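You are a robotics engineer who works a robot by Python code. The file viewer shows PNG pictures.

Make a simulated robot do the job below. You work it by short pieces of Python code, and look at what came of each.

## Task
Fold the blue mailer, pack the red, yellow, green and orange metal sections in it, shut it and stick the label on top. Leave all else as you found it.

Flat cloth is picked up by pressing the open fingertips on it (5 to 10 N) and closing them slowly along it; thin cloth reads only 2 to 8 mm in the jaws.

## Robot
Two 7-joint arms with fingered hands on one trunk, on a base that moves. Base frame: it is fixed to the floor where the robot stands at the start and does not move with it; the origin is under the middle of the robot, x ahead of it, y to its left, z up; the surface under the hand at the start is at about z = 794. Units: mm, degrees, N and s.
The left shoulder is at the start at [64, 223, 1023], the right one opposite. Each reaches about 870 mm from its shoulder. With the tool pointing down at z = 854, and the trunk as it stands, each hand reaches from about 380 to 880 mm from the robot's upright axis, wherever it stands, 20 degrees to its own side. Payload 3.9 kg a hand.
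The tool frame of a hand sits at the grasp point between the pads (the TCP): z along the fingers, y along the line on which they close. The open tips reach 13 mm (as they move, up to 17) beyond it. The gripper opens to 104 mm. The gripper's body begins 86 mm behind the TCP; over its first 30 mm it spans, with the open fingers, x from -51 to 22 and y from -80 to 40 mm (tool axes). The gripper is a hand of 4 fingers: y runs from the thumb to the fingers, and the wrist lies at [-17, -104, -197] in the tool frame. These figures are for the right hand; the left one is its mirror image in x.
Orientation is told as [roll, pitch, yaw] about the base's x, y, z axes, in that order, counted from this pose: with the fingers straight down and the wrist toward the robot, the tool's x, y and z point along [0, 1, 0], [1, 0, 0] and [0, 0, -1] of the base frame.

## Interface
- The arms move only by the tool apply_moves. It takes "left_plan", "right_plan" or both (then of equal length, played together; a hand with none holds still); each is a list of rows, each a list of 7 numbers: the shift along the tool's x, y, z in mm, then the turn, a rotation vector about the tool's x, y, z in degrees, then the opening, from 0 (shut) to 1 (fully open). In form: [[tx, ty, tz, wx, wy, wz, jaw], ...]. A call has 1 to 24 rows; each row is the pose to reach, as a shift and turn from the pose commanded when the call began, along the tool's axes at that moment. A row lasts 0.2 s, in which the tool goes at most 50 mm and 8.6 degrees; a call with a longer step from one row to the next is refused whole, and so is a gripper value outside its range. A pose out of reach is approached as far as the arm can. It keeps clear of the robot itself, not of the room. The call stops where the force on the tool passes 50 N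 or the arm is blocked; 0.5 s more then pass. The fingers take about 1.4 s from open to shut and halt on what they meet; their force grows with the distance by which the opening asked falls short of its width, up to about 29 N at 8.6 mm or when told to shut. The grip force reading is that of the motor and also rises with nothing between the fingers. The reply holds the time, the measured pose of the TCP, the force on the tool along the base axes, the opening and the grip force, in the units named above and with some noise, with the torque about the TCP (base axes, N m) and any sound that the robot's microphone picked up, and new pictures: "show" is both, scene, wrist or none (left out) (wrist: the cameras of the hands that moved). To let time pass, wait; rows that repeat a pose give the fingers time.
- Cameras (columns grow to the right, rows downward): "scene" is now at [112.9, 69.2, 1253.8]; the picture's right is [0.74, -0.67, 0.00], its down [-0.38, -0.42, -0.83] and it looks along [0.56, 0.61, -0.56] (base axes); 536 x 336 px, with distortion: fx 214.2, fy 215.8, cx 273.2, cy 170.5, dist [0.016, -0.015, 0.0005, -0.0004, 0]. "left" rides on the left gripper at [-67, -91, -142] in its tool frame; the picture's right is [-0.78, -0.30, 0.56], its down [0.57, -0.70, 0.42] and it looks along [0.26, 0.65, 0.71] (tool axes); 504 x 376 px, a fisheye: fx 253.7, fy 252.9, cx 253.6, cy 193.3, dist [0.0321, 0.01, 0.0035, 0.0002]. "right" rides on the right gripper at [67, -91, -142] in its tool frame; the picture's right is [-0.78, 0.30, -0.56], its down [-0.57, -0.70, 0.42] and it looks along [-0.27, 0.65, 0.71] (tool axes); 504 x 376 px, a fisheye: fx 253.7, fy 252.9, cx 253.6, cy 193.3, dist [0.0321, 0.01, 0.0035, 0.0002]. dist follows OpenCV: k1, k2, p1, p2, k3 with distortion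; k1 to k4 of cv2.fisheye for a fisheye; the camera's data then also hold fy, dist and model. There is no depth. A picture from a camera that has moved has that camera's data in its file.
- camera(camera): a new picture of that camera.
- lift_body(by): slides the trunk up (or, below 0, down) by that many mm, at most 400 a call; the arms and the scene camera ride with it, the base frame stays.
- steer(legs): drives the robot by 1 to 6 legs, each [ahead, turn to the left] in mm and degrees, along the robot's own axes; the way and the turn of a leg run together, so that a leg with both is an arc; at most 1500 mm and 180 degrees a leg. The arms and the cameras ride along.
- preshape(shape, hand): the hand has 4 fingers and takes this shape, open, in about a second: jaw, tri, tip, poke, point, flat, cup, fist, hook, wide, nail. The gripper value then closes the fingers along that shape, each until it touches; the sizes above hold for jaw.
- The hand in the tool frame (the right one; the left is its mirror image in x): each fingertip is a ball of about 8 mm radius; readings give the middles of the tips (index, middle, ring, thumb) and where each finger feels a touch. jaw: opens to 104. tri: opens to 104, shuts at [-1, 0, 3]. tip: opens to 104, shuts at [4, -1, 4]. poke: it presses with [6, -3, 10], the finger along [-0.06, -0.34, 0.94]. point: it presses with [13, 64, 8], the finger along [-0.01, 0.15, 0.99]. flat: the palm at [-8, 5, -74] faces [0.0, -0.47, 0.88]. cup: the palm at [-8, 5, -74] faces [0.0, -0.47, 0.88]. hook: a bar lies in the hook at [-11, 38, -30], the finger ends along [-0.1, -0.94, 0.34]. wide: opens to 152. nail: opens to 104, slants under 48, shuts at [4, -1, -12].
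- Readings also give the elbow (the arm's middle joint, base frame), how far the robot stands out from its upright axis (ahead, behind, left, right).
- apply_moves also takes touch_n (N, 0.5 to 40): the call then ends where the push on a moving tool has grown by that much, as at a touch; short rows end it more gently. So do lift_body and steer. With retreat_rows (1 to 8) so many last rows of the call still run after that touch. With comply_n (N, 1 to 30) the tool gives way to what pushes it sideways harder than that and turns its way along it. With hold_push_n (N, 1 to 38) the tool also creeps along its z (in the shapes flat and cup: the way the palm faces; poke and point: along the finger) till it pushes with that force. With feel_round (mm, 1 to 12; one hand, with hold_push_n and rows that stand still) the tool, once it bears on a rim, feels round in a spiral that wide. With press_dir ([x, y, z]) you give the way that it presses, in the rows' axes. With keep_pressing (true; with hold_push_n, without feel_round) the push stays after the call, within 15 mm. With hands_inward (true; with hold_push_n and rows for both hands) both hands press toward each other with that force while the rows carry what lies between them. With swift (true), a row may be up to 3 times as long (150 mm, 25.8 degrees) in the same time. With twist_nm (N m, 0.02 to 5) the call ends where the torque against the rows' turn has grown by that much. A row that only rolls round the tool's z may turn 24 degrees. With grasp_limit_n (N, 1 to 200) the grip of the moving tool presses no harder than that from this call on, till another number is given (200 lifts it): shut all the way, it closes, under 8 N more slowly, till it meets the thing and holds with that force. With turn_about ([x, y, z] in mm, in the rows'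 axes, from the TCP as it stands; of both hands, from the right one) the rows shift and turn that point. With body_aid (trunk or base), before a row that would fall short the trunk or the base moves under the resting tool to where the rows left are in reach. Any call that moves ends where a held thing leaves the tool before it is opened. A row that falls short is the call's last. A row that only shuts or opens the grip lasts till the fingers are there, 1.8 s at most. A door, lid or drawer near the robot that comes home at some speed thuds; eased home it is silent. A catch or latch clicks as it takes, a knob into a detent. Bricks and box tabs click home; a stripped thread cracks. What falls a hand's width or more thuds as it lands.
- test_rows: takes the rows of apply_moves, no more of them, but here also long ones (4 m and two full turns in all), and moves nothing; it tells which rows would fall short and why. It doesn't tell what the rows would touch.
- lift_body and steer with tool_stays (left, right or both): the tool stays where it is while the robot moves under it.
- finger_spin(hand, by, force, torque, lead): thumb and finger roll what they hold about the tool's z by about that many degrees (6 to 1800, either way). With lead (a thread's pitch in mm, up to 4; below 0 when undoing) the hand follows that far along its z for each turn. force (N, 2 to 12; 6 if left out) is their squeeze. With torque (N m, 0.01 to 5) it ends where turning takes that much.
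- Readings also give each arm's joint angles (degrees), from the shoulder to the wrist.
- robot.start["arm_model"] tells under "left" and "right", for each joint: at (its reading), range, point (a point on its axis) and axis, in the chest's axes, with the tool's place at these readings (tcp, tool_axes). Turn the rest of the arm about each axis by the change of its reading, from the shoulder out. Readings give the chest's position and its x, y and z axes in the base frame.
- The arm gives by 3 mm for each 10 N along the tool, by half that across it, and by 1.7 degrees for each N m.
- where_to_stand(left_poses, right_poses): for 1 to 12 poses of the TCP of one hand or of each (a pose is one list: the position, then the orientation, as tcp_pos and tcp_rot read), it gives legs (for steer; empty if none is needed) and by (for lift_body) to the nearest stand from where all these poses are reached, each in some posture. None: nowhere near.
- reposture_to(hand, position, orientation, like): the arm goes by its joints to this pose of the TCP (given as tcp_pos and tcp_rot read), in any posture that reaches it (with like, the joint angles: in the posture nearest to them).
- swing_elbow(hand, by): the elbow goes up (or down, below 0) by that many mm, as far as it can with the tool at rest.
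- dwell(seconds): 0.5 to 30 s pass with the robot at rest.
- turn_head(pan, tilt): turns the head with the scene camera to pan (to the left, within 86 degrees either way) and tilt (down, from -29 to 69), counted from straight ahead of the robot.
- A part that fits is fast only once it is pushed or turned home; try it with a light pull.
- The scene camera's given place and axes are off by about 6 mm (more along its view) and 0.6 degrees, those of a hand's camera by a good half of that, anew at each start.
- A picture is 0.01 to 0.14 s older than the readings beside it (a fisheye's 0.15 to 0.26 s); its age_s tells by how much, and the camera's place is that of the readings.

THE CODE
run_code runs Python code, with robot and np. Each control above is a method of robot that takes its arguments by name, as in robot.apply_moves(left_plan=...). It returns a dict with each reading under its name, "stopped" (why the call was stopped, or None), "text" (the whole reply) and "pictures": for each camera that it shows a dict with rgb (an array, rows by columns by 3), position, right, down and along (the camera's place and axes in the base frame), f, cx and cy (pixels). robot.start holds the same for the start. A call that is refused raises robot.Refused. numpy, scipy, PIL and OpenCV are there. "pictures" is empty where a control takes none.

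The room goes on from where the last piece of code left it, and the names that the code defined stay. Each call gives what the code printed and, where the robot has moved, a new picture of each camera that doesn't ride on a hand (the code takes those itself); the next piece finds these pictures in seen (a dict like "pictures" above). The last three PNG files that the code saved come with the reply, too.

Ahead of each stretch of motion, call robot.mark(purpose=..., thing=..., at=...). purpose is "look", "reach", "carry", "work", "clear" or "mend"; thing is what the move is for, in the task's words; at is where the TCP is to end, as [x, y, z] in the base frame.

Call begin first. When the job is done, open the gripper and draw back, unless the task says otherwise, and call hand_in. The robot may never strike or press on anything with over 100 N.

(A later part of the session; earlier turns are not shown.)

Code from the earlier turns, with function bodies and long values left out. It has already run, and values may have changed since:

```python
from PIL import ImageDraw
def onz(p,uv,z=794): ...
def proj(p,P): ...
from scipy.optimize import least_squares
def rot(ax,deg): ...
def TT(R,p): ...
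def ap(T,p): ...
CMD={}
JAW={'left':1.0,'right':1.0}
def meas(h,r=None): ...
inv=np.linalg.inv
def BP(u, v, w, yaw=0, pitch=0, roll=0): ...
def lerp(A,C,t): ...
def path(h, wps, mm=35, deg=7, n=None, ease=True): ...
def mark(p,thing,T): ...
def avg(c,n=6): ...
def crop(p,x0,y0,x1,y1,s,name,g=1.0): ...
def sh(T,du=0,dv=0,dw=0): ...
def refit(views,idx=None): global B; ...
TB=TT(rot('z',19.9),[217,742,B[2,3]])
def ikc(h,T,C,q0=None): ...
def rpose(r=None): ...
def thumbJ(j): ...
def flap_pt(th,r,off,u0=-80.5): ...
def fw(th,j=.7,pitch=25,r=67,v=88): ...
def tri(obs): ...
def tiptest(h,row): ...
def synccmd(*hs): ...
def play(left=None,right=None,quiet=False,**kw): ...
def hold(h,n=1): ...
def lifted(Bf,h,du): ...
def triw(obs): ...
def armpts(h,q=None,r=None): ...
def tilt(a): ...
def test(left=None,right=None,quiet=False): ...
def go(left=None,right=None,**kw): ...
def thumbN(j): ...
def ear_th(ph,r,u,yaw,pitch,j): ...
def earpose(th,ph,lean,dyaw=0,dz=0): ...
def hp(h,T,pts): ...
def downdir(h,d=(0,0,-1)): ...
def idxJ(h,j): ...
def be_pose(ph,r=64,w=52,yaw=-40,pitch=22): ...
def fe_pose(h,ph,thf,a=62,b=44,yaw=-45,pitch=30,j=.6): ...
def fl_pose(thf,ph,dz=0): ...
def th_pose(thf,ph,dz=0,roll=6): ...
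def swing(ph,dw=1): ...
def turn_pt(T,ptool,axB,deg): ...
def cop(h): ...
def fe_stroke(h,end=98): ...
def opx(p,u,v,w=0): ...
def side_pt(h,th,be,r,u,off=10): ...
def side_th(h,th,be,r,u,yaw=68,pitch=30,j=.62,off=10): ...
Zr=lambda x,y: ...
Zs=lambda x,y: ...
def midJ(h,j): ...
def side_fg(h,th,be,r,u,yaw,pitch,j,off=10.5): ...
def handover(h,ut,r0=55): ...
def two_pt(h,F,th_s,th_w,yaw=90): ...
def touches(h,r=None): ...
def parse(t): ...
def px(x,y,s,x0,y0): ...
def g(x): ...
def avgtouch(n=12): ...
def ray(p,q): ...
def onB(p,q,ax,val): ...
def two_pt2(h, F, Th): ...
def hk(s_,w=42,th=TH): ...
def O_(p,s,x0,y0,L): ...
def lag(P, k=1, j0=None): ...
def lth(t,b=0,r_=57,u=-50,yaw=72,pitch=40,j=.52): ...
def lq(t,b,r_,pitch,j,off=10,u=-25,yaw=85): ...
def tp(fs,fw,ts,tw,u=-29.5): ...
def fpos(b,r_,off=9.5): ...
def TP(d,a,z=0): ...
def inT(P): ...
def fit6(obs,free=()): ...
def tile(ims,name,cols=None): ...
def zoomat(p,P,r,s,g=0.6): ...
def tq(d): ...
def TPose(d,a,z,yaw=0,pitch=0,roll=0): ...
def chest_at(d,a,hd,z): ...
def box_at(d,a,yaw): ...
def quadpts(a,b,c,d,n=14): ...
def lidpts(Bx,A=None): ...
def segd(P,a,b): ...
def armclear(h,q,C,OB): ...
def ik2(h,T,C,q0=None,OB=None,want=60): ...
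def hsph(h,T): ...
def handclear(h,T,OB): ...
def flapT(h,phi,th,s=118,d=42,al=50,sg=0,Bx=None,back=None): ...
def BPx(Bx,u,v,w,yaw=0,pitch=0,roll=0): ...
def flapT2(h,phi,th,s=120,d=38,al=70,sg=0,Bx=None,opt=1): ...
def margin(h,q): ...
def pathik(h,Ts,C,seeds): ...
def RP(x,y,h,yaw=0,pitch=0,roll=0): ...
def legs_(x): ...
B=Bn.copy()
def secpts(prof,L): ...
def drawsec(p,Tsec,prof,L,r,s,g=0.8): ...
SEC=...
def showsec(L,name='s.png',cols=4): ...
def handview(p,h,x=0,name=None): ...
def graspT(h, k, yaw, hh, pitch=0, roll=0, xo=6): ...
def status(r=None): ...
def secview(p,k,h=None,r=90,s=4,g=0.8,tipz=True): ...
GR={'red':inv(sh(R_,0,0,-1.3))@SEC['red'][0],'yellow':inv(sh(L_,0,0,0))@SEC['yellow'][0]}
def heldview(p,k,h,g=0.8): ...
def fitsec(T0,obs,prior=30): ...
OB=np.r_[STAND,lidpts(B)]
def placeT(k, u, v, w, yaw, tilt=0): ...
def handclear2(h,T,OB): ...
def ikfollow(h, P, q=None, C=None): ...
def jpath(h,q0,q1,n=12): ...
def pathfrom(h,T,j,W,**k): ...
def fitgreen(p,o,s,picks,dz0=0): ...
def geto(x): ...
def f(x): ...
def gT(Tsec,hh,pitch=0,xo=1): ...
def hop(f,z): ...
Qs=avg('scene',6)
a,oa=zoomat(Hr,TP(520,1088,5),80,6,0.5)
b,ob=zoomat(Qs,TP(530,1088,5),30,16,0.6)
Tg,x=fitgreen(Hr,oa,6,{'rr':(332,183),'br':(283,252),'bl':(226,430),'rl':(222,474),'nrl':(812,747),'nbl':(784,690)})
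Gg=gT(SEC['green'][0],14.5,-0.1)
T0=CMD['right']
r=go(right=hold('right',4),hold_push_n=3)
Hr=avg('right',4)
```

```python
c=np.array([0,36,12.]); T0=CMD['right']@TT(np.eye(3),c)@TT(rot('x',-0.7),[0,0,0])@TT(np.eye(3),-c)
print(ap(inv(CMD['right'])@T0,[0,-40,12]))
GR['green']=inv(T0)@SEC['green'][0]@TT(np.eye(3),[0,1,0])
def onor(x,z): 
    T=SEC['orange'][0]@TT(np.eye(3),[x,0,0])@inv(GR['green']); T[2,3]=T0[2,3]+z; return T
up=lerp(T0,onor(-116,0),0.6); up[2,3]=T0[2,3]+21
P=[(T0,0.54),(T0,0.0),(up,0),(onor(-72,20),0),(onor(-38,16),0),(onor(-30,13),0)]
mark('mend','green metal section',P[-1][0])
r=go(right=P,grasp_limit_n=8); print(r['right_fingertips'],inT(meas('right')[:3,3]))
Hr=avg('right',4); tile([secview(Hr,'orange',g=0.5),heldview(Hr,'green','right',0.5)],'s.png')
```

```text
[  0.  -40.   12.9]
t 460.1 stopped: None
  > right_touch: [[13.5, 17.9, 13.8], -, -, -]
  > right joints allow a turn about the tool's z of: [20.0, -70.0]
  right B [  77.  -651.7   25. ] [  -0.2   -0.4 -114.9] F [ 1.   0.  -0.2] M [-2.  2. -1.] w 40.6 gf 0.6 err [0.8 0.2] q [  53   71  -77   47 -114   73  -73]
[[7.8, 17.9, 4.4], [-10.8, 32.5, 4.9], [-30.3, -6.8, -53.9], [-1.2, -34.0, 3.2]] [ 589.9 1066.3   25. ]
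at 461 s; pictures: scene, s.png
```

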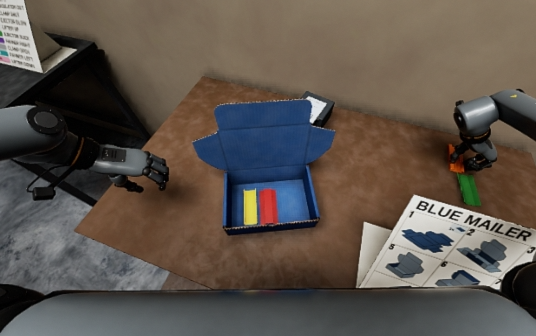

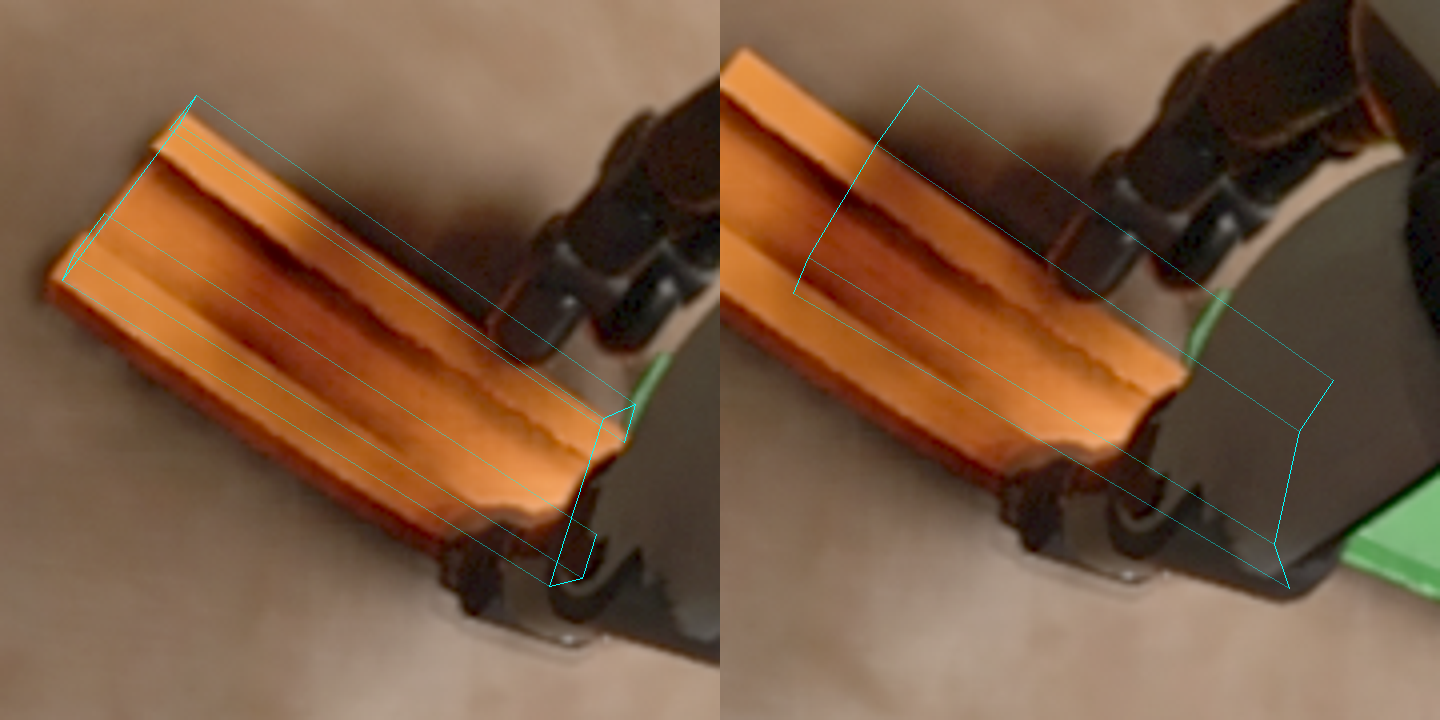

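```python
Gg=gT(SEC['green'][0],13.2,0.3); T0=CMD['right']; JAW['right']=0.45
mark('mend','green metal section',Gg)
r=go(right=[(sh(T0,0,0,8),0.54),(sh(lerp(T0,sh(Gg,0,0,12),0.35),0,0,11),0.54),(sh(lerp(T0,sh(Gg,0,0,12),0.75),0,0,11),0.54),(sh(Gg,0,0,20),0.54)])
Hr=avg('right',8); tile([secview(Hr,'green',g=0.5),secview(Hr,'orange',g=0.6)],'s.png')
```

```text
t 461.9 stopped: None
  > right joints allow a turn about the tool's z of: [80.0, -60.0]
  right B [ -10.6 -644.4   33.5] [   0.3   -0.5 -107.6] F [0.1 0.  0. ] M [ 2. -1. -2.] w 56.5 gf 0.2 err [1.5 0.4] q [  46   92  -79   76 -115   66  -66]
at 462 s; pictures: scene, s.png
```

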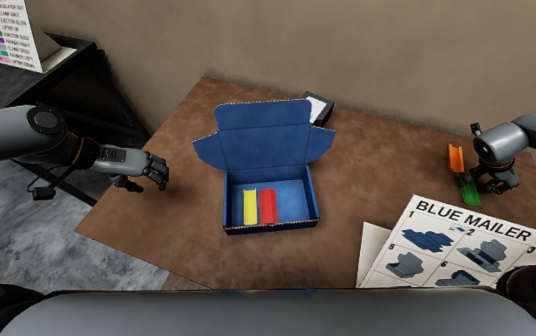

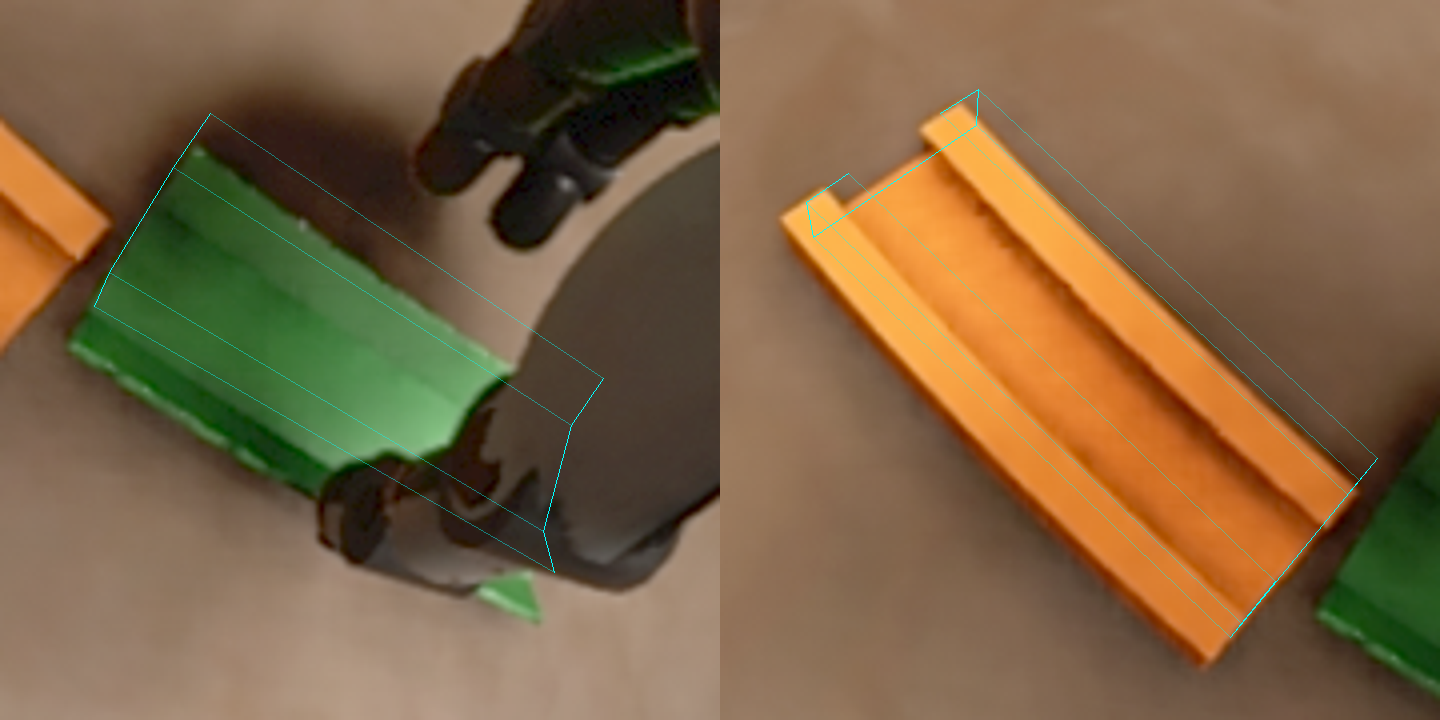

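```python
og=zoomat(Hr,SEC['green'][0][:3,3],90,4)[1]; oo=zoomat(Hr,SEC['orange'][0][:3,3],90,4)[1]
def fitplanar(k,p,o,s,L):
    def get(x): return SEC[k][0]@TT(rot('z',x[2]+1e-9),[x[0],x[1],0])
    s_=least_squares(lambda x:np.concatenate([proj(p,ap(get(x),np.array(P)+[0,0,x[3]]))[0]-(np.array(o)+np.array(q)/s-.5) for q,P in L]+[[x[3]/3]]),[0,0,0,0.]); print(k,np.round(s_.x,1),np.round(s_.fun,1)); SEC[k][0]=get(s_.x)
fitplanar('green',Hr,og,4,[((195,146),(55,-24.2,9)),((68,346),(55,24.2,9)),((543,624),(-55,24.2,9))])
fitplanar('orange',Hr,oo,4,[((238,102),(55,-20.8,11.3)),((60,217),(55,20.8,11.3)),((640,492),(-55,-20.8,11.3)),((485,658),(-55,20.8,11.3))])
print(ap(inv(SEC['orange'][0])@SEC['green'][0],[[55,24,0],[55,-24,0]]))
Gg=gT(SEC['green'][0],13.3,0.3)
r=go(right=[(sh(Gg,0,0,z),0.54) for z in (14,7,2,0)]); print(inT(meas('right')[:3,3]))
r=go(right=[(Gg,0.0)],grasp_limit_n=8); print(r['right_fingertips'],inT(meas('right')[:3,3]))
```

```text
green [ 0.1 11.4 -1.5  2.2] [-0.3  0.5  0.3 -0.3 -0.1 -0.1  0.7]
orange [-0.1  7.2 -1.7  0.9] [ 0.3  0.1 -0.1 -0.3 -1.2 -0.2  0.9  0.4  0.3]
[[-63.8   1.3   0. ]
 [-57.7 -46.3   0. ]]
t 462.9 stopped: None
  > right_touch: [-, [-13.2, 34.6, 12.9], -, -]
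  > right joints allow a turn about the tool's z of: [70.0, -60.0]
  right B [  -9.2 -633.2   14.5] [   0.1   -0.4 -109. ] F [-0.7  0.3  1.1] M [-3.  3. -4.] w 56.5 gf 0.0 err [1.3 0.2] q [  45   88  -79   75 -116   67  -64]
[ 503.7 1085.1   14.5]
t 463.6 stopped: None
  > left_mean force: [-0.22, -0.33, -0.13]
  > right_mean force: [0.11, 0.14, 0.84]
  > right_touch: [[9.7, 22.5, 4.8], [-13.6, 24.8, 8.4], -, [1.1, -28.2, 5.4]]
  > right joints allow a turn about the tool's z of: [70.0, -60.0]
  right B [  -8.9 -632.9   14.7] [   0.3   -0.3 -109. ] F [-0.5 -0.5  2.2] M [-1.  1.  0.] w 46.2 gf 3.9 err [1.5 0.3] q [  45   88  -79   75 -116   67  -64]
[[8.9, 28.8, 3.7], [-11.2, 29.6, 4.7], [-30.3, -6.8, -53.9], [-0.1, -34.3, 2.7]] [ 503.9 1084.7   14.7]
at 464 s; pictures: scene
```

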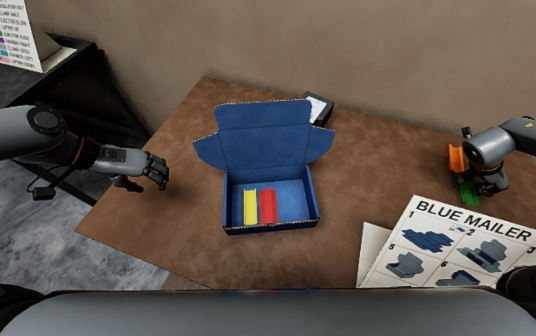

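```python
T0=CMD['right']; GR['green']=inv(T0)@SEC['green'][0]@TT(np.eye(3),[0,2.5,0])
up=lerp(T0,onor(-116,0),0.6); up[2,3]=T0[2,3]+21
P=[(up,0),(onor(-72,19),0),(onor(-36,14.5),0),(onor(-30,12.5),0)]
r=play(right=P,grasp_limit_n=7); print(r['right_fingertips'],inT(meas('right')[:3,3]))
Hr=avg('right',4); tile([secview(Hr,'orange',g=0.5),heldview(Hr,'green','right',0.5)],'s.png')
```

```text
t 464.7 stopped: stopped in row 3 (right hand): the held thing left the tool; the commanded pose is now the measured one
  > right joints allow a turn about the tool's z of: [60.0, -70.0]
  > stopped in row 3 (right hand): the held thing left the tool; the commanded pose is now the measured one
  right B [  18.4 -625.3   37.3] [   0.8   -0.1 -114.8] F [-0.4 -0.2  0.2] M [ 0. -4.  1.] w 26.4 gf 0.1 err [3.3 0.6] q [  48   85  -77   70 -114   74  -62]
[[9.1, 20.0, 4.3], [-11.0, 19.5, 3.7], [-30.3, -6.8, -53.9], [0.3, -21.1, 3.0]] [ 525.6 1066.5   37.3]
at 466 s; pictures: scene, s.png
```

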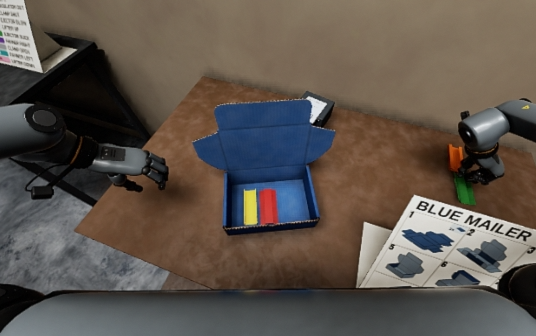

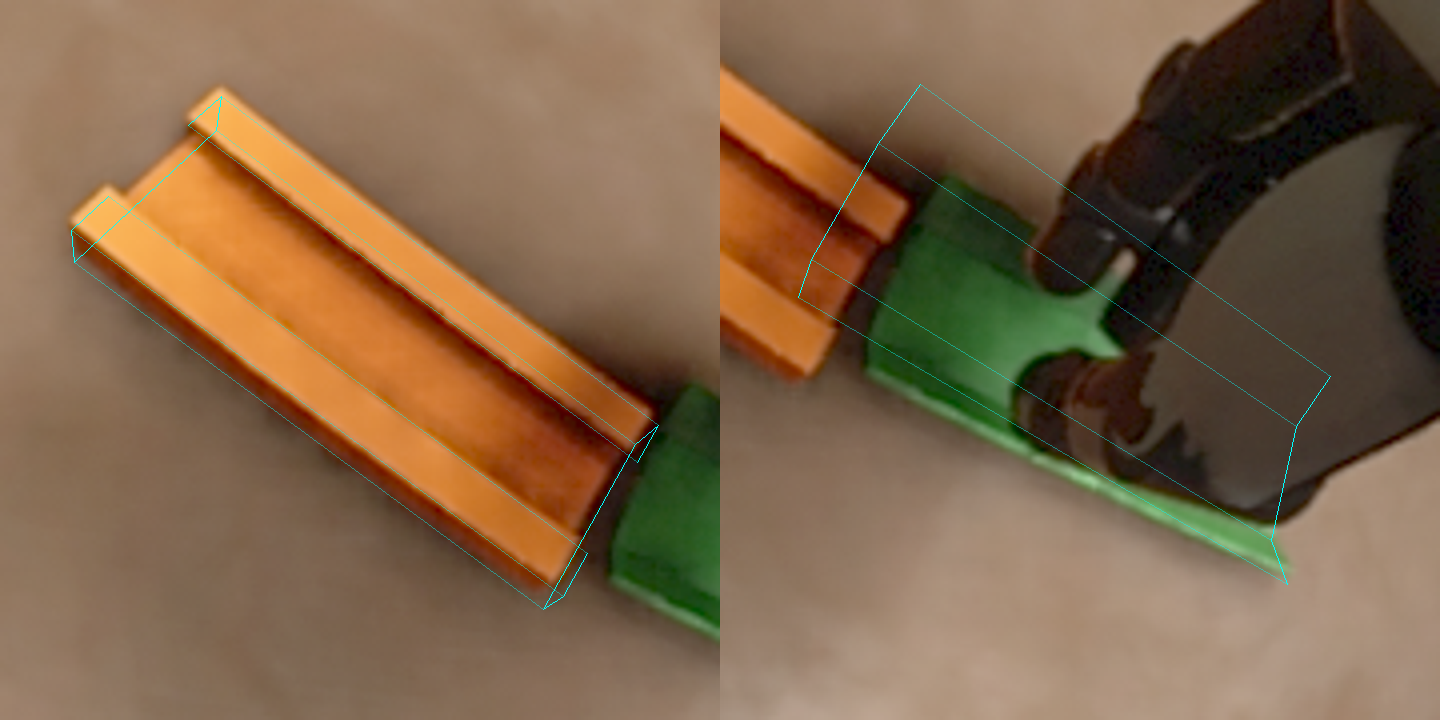

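```python
og=zoomat(Hr,(meas('right')@GR['green'])[:3,3],90,4)[1]; oo=zoomat(Hr,SEC['orange'][0][:3,3],90,4)[1]
SEC['green'][0]=box_at(507,1066,3)
fitplanar('green',Hr,og,4,[((228,175),(55,-24.2,9)),((146,373),(55,24.2,9)),((572,572),(-55,24.2,9))])
fitplanar('orange',Hr,oo,4,[((222,87),(55,-20.8,11.3)),((70,217),(55,20.8,11.3)),((657,411),(-55,-20.8,11.3)),((553,583),(-55,20.8,11.3))])
Hr=avg('right',8); Qs=avg('scene',6)
tile([secview(Hr,'green',g=0.5),secview(Qs,'green',r=30,s=12,g=0.6)],'s.png')
for k in ('green','orange'): print(k,inT(SEC[k][0][:3,3]),np.degrees(np.arctan2(SEC[k][0][1,0],SEC[k][0][0,0]))-19.9)
```

```text
green [-2.6 -7.2  1.  -0.3] [-0.1 -0.3  0.2  0.1 -0.1  0.1 -0.1]
orange [ 2.2 -1.9 -0.2 -0.2] [-0.2 -0.4  0.2 -0.1 -0.9  0.7  0.9 -0.2 -0.1]
green [ 504.8 1073.3    0. ] 3.9946576127815447
orange [ 621.7 1061.5    0. ] -2.14305421717269
at 466 s; pictures: s.png
```

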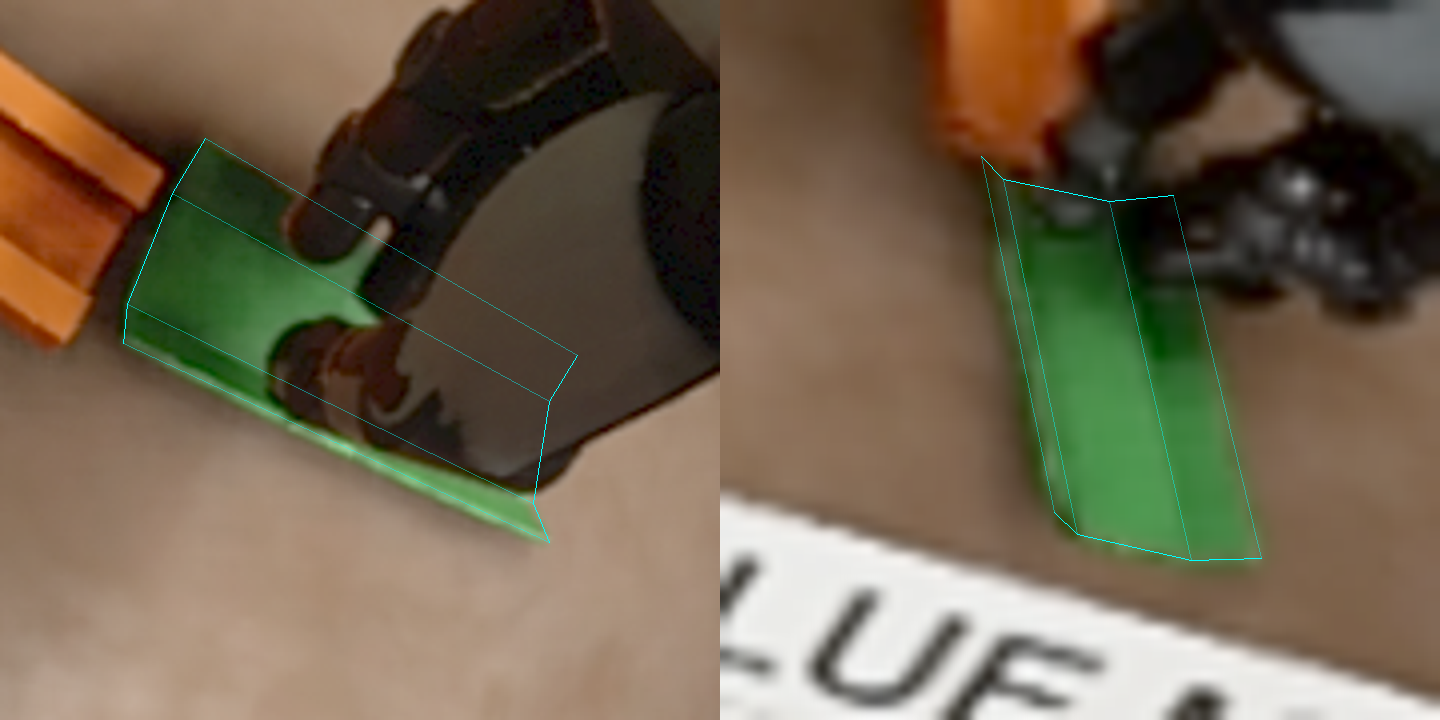

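```python
def gT2(y,hh,pitch=1): return gT(SEC['green'][0]@TT(np.eye(3),[0,y,0]),hh,pitch)
mark('mend','green metal section',gT2(-9,14.3))
JAW['right']=0.25
r=go(right=[(gT2(-10.3,33),0.36),(gT2(-10.3,26),0.36),(gT2(-10.3,22),0.36),(gT2(-10.3,19.5),0.36),(gT2(-9.8,17.5),0.36),(gT2(-9.3,15.7),0.36),(gT2(-9,14.3),0.36)],grasp_limit_n=8)
print(r['right_fingertips'],inT(meas('right')[:3,3]))
Hr=avg('right',4); Qs=avg('scene',6)
tile([secview(Hr,'green',g=0.5),secview(Qs,'green',r=30,s=12,g=0.6)],'s.png')
```

```text
t 467.4 stopped: None
  > right_touch: [-, -, -, [3.5, -28.7, 12.0]]
  > right joints allow a turn about the tool's z of: [70.0, -70.0]
  right B [  -3.9 -630.6   15.5] [  -0.1   -0.7 -110.6] F [0.2 0.5 5.8] M [ 17. -10.   2.] w 37.3 gf 0.1 err [2.4 0.3] q [  45   87  -78   73 -116   69  -63]
[[10.0, 26.9, 3.8], [-11.3, 26.1, 4.2], [-30.3, -6.8, -53.9], [0.4, -26.9, 3.3]] [ 507.5 1080.5   15.5]
at 467 s; pictures: scene, s.png
```

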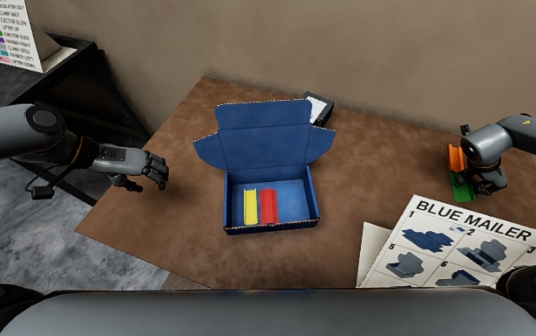

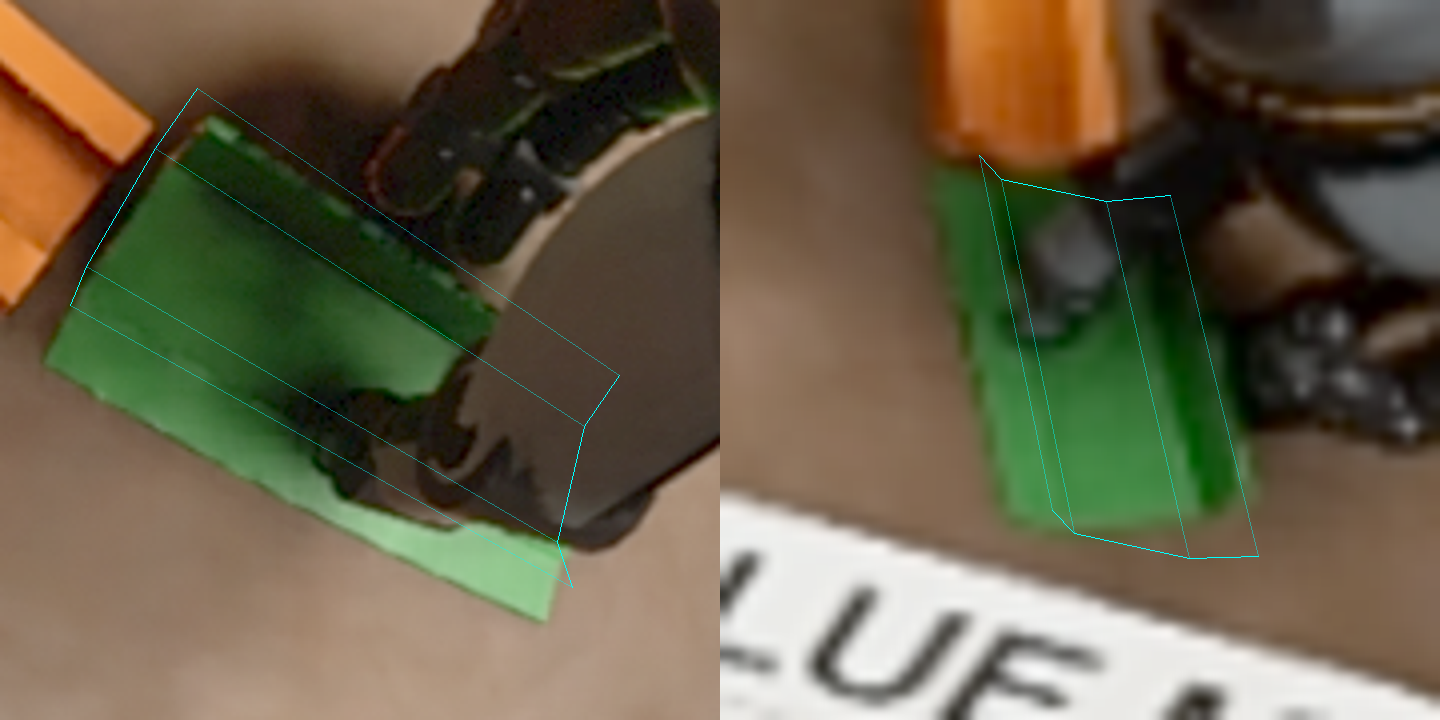

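```python
og=zoomat(Hr,SEC['green'][0][:3,3],90,4)[1]
Tt=SEC['green'][0]@TT(np.eye(3),[0,20,0])@TT(rot('x',-33),[0,0,0])@TT(np.eye(3),[0,-14,0])
Tt=fitsec(Tt,[(Hr,og,4,(45,362),(55,24.2,9)),(Hr,og,4,(547,622),(-55,24.2,9)),(Hr,og,4,(207,117),(55,-24.2,9)),(Hr,og,4,(163,170),(55,-14.3,1.5))],prior=10)
print(ap(inv(meas('right'))@Tt,[[0,24.2,9],[0,14.3,0],[0,-14.3,0],[0,-24.2,9]]))
T0=CMD['right']
r=go(right=[(sh(T0,0,0,0.6),0.36),(sh(T0,0,0,0.6),0.0),(sh(T0,0,0,0.6),0.0),(sh(T0,0,0,0.6),0.0)],grasp_limit_n=10)
print(r['right_fingertips'],inT(meas('right')[:3,3]))
Hr=avg('right',4); Qs=avg('scene',6)
tile([secview(Hr,'green',g=0.5),secview(Qs,'green',r=30,s=12,g=0.6)],'s.png')
```

```text
[-2.  -0.1 -4.   5.2  0.   0.8] [ 0.5  0.5 -0.2  0.3 -0.9  0.1  0.6 -0.8]
[[ -4.6 -39.1  14. ]
 [ -4.5 -26.2  17.5]
 [ -4.1  -0.7   4.5]
 [ -3.9   4.   -8. ]]
t 470.3 stopped: None
  > left_mean force: [-0.03, 0.04, 0.05]
  > right_mean force: [-0.14, 0.93, 4.64]
  > right_touch: [[6.9, 0.9, -6.8], [-10.8, -5.2, 0.0], -, [0.4, -14.8, 7.2]]
  > right joints allow a turn about the tool's z of: [70.0, -70.0]
  right B [  -4.3 -629.9   16.2] [  -0.1   -0.6 -110.5] F [-0.2  1.   5.2] M [ 16. -10.  -2.] w 2.7 gf 9.8 err [2.6 0.4] q [  45   87  -78   74 -116   69  -63]
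[[6.7, 2.0, 3.0], [-11.3, -1.6, 4.1], [-29.9, -5.3, -63.6], [0.1, -19.7, 2.2]] [ 506.9 1080.    16.2]
at 470 s; pictures: scene, s.png
```

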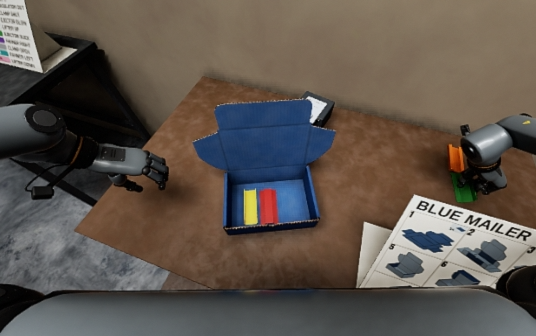

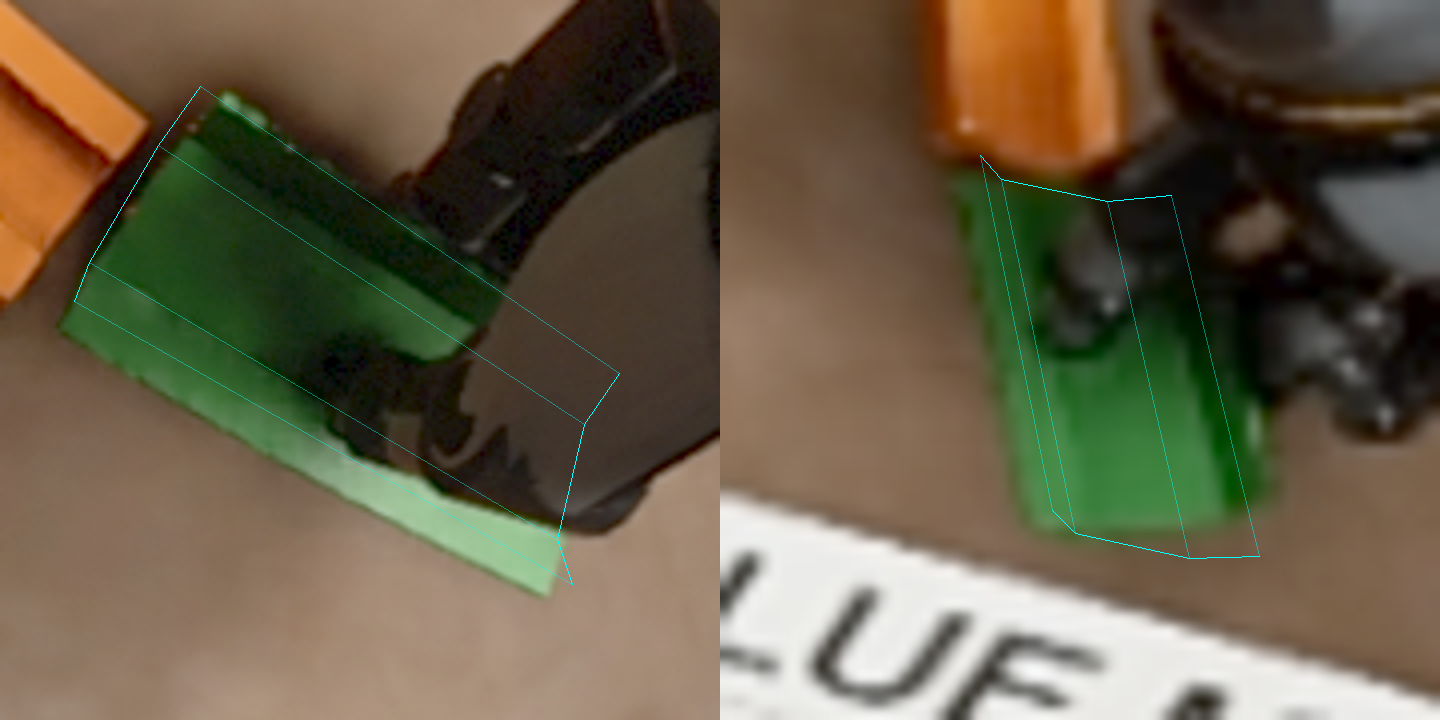

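```python
T0=CMD['right']
mark('carry','green metal section',BP(-5,-45,22,-90))
r=go(right=[(sh(T0,0,0,z),0) for z in (1.5,3.5,6,10,15,21,27)],grasp_limit_n=14)
print(r['right_fingertips'],inT(meas('right')[:3,3]))
Hr=avg('right',6); Qs=avg('scene',6)
a,oa=zoomat(Hr,meas('right')[:3,3],100,4,0.45); b,ob=zoomat(Qs,meas('right')[:3,3],40,10,0.6); print(oa,ob)
tile([a,b],'s.png')
```

```text
t 472.0 stopped: None
  > right_touch: [[7.4, -6.2, 2.5], [-10.3, -9.4, 0.7], -, [-1.8, -9.1, 3.0]]
  > right joints allow a turn about the tool's z of: [80.0, -70.0]
  right B [  -6.9 -631.    40.5] [  -0.3   -0.9 -110.7] F [-0.5  0.5 -0.1] M [-3.  1.  3.] w 0.0 gf 13.7 err [2.1 0.4] q [  46   90  -77   77 -115   71  -64]
[[7.2, -1.9, 3.6], [-10.6, -2.7, 2.1], [-30.2, -4.0, -63.6], [0.0, -14.7, 1.6]] [ 504.9 1082.1   40.5]
(159, 145) (434, 142)
at 472 s; pictures: scene, s.png
```

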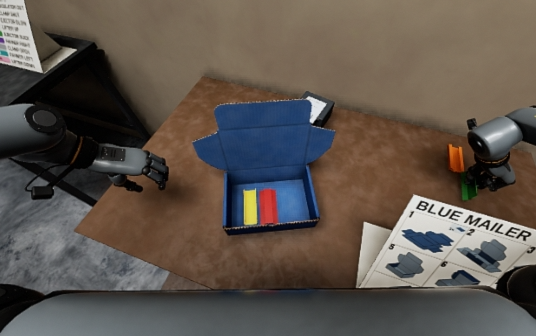

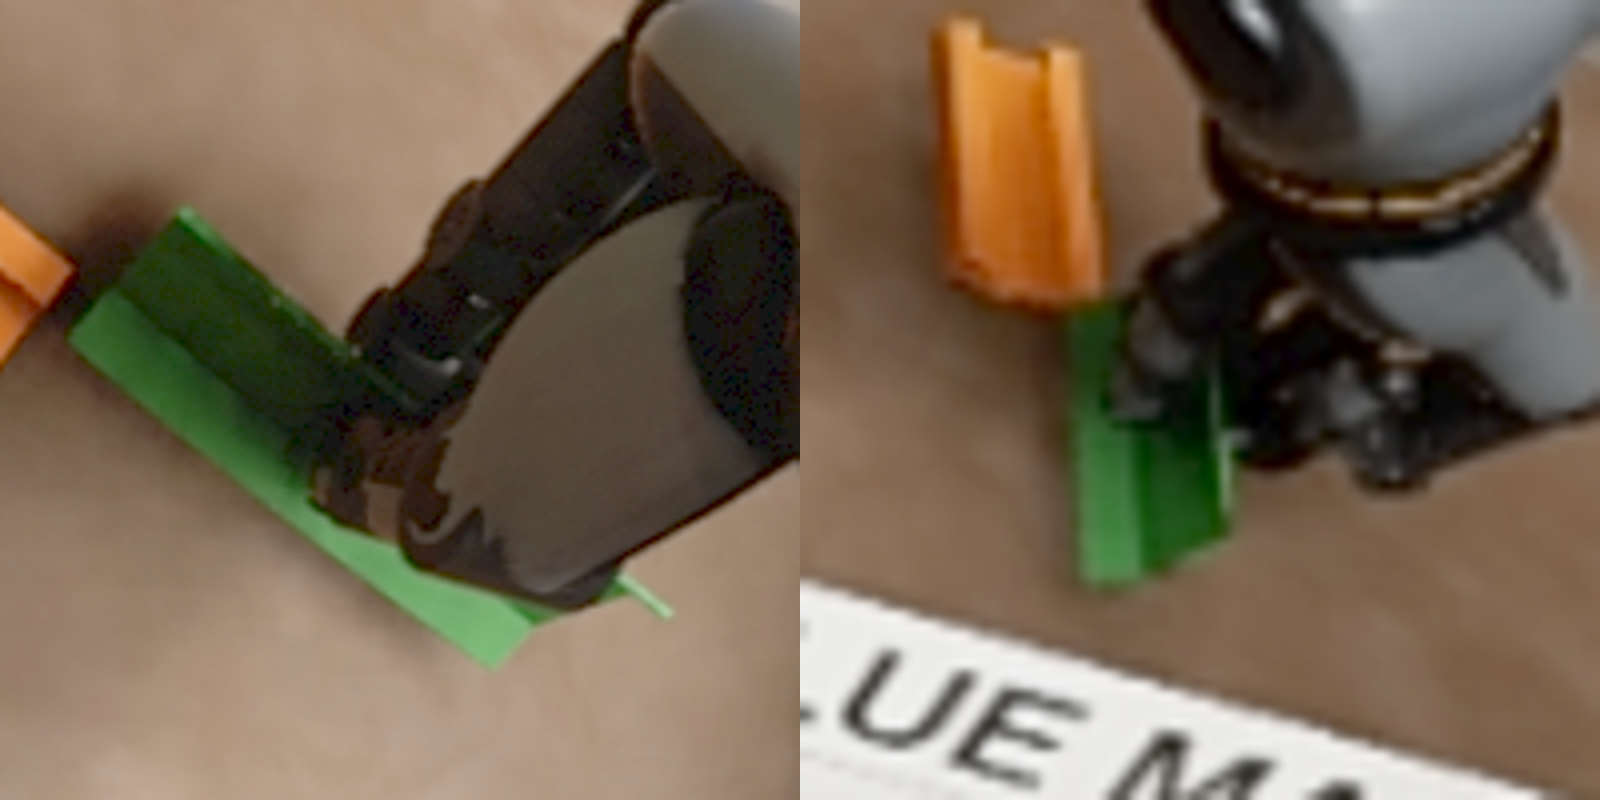

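```python
Tt0=meas('right')@TT(np.array([[1,0,0],[0,0,-1],[0,1,0.]]),[-4,-8,3])
Tt=fitsec(Tt0,[(Hr,oa,4,(70,338),(55,24.2,9)),(Hr,oa,4,(110,290),(55,14,1.5)),(Hr,oa,4,(185,207),(55,-24.2,9)),(Hr,oa,4,(494,668),(-55,24.2,9)),(Hr,oa,4,(533,625),(-55,14,1.5)),(Hr,oa,4,(672,617),(-55,-24.2,9)),(Qs,ob,10,(287,588),(-55,24.2,9))],prior=40)
GR['green']=inv(meas('right'))@Tt
print(ap(GR['green'],[[0,24.2,9],[0,14.3,0],[0,-14.3,0],[0,-24.2,9],[55,24.2,9],[-55,24.2,9]]))
print(GR['green'][:3,:3].round(2))
Qs=avg('scene',6)
for k,q in {'a':(0,0)}.items(): pass
SEC['red'][0]=B@TT(np.eye(3),[-3,3,3]); SEC['yellow'][0]=B@TT(np.eye(3),[-3,58,3])
im,(x0,y0)=zoomat(Qs,B[:3,3],55,8,0.7); d=ImageDraw.Draw(im)
for k in ('red','yellow'):
    uv=(proj(Qs,ap(SEC[k][0],secpts(*SEC[k][1:])))-[x0-.5,y0-.5])*8; n=len(SEC[k][1])
    for i in range(n): d.line([tuple(uv[i]),tuple(uv[i+n])],fill=(0,255,255))
im.save('s.png')
```

```text
[ 3.6 -0.7  0.5  6.3  8.3  0.7] [-0.2 -0.1  0.3 -0.3  0.   0.6 -0.3 -0.3  0.6  0.7 -0.2 -0.6 -0.5 -1. ]
[[  0.8 -20.1  25.3]
 [ -0.5 -10.1  16.5]
 [ -0.4  -7.  -12. ]
 [  1.  -14.7 -22.8]
 [ 55.2 -12.2  26.4]
 [-53.6 -28.   24.2]]
[[ 1.  -0.   0.1]
 [ 0.1 -0.1 -1. ]
 [ 0.   1.  -0.1]]
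at 472 s; pictures: s.png
```

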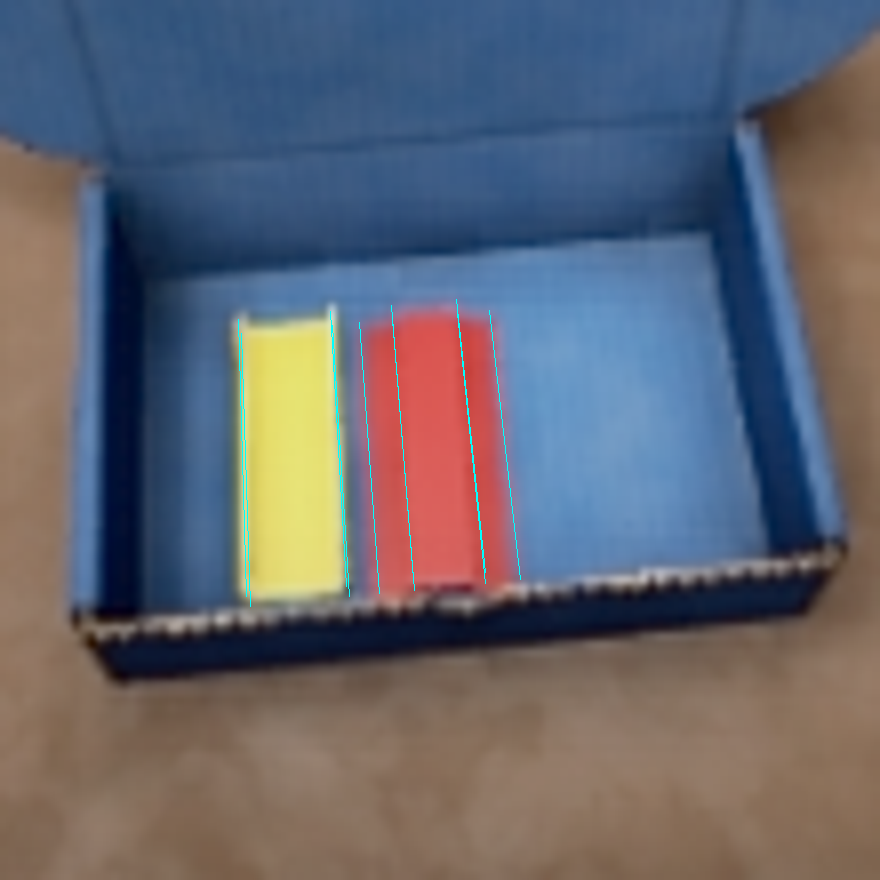

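```python
TPl=BP(-4,-45,29,-98,0)
Wg=[sh(CMD['right'],0,0,18),TPose(490,1000,85,-84),TPose(462,880,105,-80),BP(-12,-215,128,-94),BP(-18,-120,128,-96),BP(-15,-55,116,-98),BP(-7,-45,75,-98),sh(TPl,0,0,10),TPl]
print(ap(inv(B)@TPl@GR['green'],[[55,24.2,9],[-55,24.2,9]]))
P=path('right',Wg,mm=42); print(len(P),[handclear2('right',T,OB)[0] for T,_ in P])
o=ikfollow('right',P); print([round(c) for _,_,c in o])
mark('carry','green metal section',TPl)
r=go(right=P); status(); print(r['right_fingertips'])
Hr=avg('right',4); crop(Hr,0,0,504,376,2,'r.png',0.6)
```

```text
[[ 52.4 -40.7   2.6]
 [-53.2  -9.8   4.8]]
19 [172, 163, 155, 145, 135, 126, 109, 92, 59, 36, 30, 19, 17, 25, 22, 16, 3, 10, 2]
[76, 81, 85, 86, 87, 88, 84, 75, 65, 61, 64, 72, 81, 83, 82, 77, 68, 60, 59]
t 476.2 stopped: None
  > right_touch: [[6.6, -6.5, 2.4], [-10.7, -7.3, 1.8], -, [-0.8, -9.0, 2.6]]
  > right joints allow a turn about the tool's z of: [190.0, -130.0]
  right B [ -2.6 -45.1  31.3] [ -0.3   0.1 -97.8] F [-0.2 -1.3  2.9] M [4. 4. 5.] w 0.0 gf 13.8 err [2.7 0.4] q [  85   22 -104   90  -95   96   -2]
left tcp [147.9 222.8 136.8] elbow [-182.9  143.7  533.5] arm clear 173 hand clear 60 chest 1214.2
right tcp [266.3 547.   31.3] elbow [322.2 722.7 404.1] arm clear 58 hand clear 2 chest 1214.2
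[[6.9, -0.4, 3.4], [-10.9, -2.2, 3.0], [-30.2, -4.0, -63.6], [-1.3, -13.7, 1.8]]
at 476 s; pictures: scene, r.png
```

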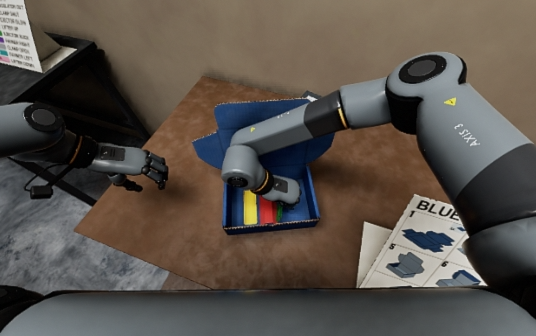

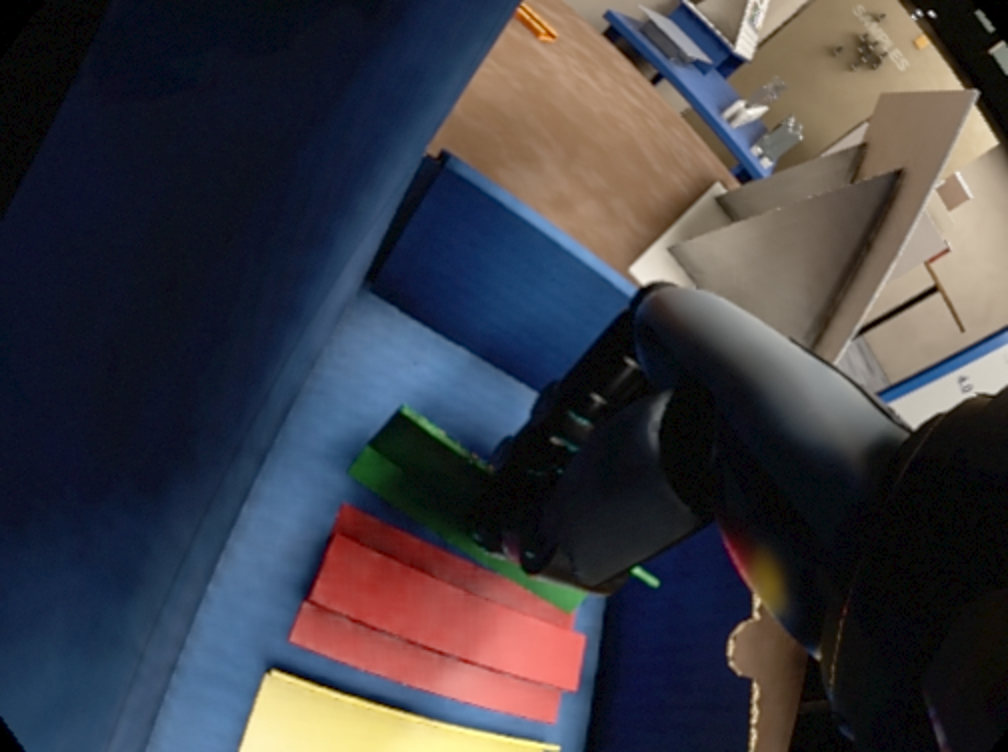

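```python
e=ap(inv(B),onz(Hr,np.array([[349,470],[575,612]])/2-.5,TB[2,3]+4.5)); print(e)
ang=np.degrees(np.arctan2(e[0,1]-e[1,1],e[0,0]-e[1,0])); vm=e[:,1].mean(); print(ang,vm)
T0=CMD['right']; ya=-98-ang; dv=-27-vm
P=[(BP(-4,-45+dv*f,31,-98+(ya+98)*f,0),0) for f in (0.5,1)]+[(BP(-4,-45+dv,29.5,ya,0),0),(BP(-4,-45+dv,29.5,ya,0),0.2),(BP(-4,-49+dv,27,ya,1),0.3),(BP(-4,-53+dv,26,ya,3),0.4),(BP(-4,-54+dv,27,ya,4),0.44)]
r=go(right=P); print(r['right_fingertips'])
Hr=avg('right',4); crop(Hr,100,130,400,376,3,'r.png',0.5)
```

```text
[[ 50.1 -35.6   4.5]
 [-61.9 -17.1   4.5]]
-9.374779359981309 -26.337652145779856
t 479.0 stopped: None
  > right_touch: [-, -, -, [-0.1, -29.4, 9.7]]
  > right joints allow a turn about the tool's z of: [200.0, -250.0]
  right B [ -3.1 -53.9  26.4] [ -0.1  -3.9 -88.8] F [0.1 0.1 1.5] M [ 2.  1. -1.] w 44.7 gf 0.1 err [1.3 0.2] q [  87   20 -106   91  -98   97   -6]
[[10.4, 31.0, 3.9], [-10.4, 31.1, 4.2], [-29.9, -6.7, -53.6], [0.0, -32.4, 3.1]]
at 479 s; pictures: scene, r.png
```

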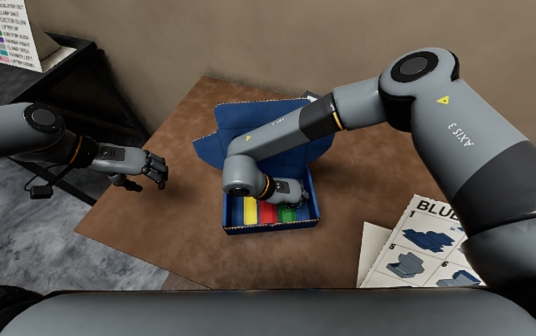

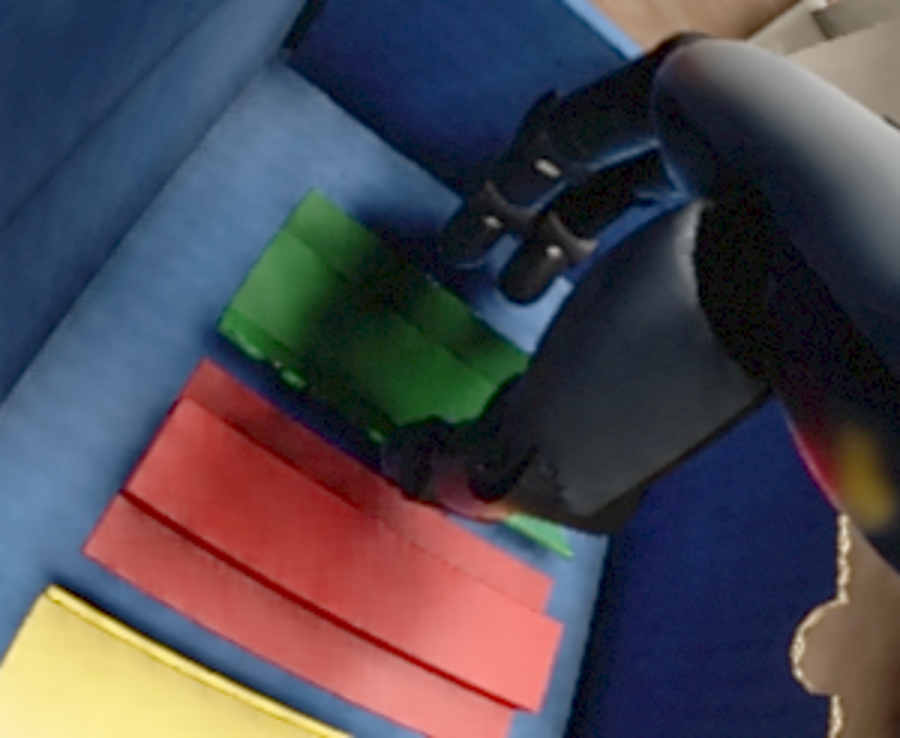

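```python
T0=CMD['right']; Go=gT(SEC['orange'][0],13.5,0.6)
Wo=[(sh(T0,-2,2,35),0.42),(BP(-15,-52,105,-90,2),0.42),(BP(-18,-110,122,-90),0.45),(BP(-12,-215,125,-92),0.48),(TPose(480,860,110,-82),0.5),(sh(Go,0,0,45),0.5),(sh(Go,0,0,22),0.5)]
P=path('right',Wo,mm=44); print(len(P),[handclear2('right',T,OB)[0] for T,_ in P])
o=ikfollow('right',P); print([round(c) for _,_,c in o])
mark('reach','orange metal section',Go)
r=go(right=P); status()
Hr=avg('right',6); secview(Hr,'orange',g=0.6).save('s.png')
```

```text
19 [6, 19, 24, 30, 27, 18, 25, 29, 45, 80, 101, 125, 153, 186, 221, 248, 274, 300, 298]
[77, 81, 88, 92, 88, 84, 78, 71, 69, 80, 99, 124, 132, 135, 135, 132, 116, 89, 72]
t 483.2 stopped: None
  > right joints allow a turn about the tool's z of: [10.0, -70.0]
  right B [ 107.9 -661.3   34.1] [  -0.1   -0.2 -116.6] F [0.1 0.6 0.8] M [-4. -0.  1.] w 51.2 gf 0.0 err [1.7 0.4] q [  66   62 -108   30  -89   67  -78]
left tcp [148.  222.7 136.6] elbow [-183.6  143.3  529.9] arm clear 171 hand clear 60 chest 1214.7
right tcp [ 622.  1062.1   34.1] elbow [311.  940.6 389. ] arm clear 75 hand clear 297 chest 1214.7
at 483 s; pictures: scene, s.png
```

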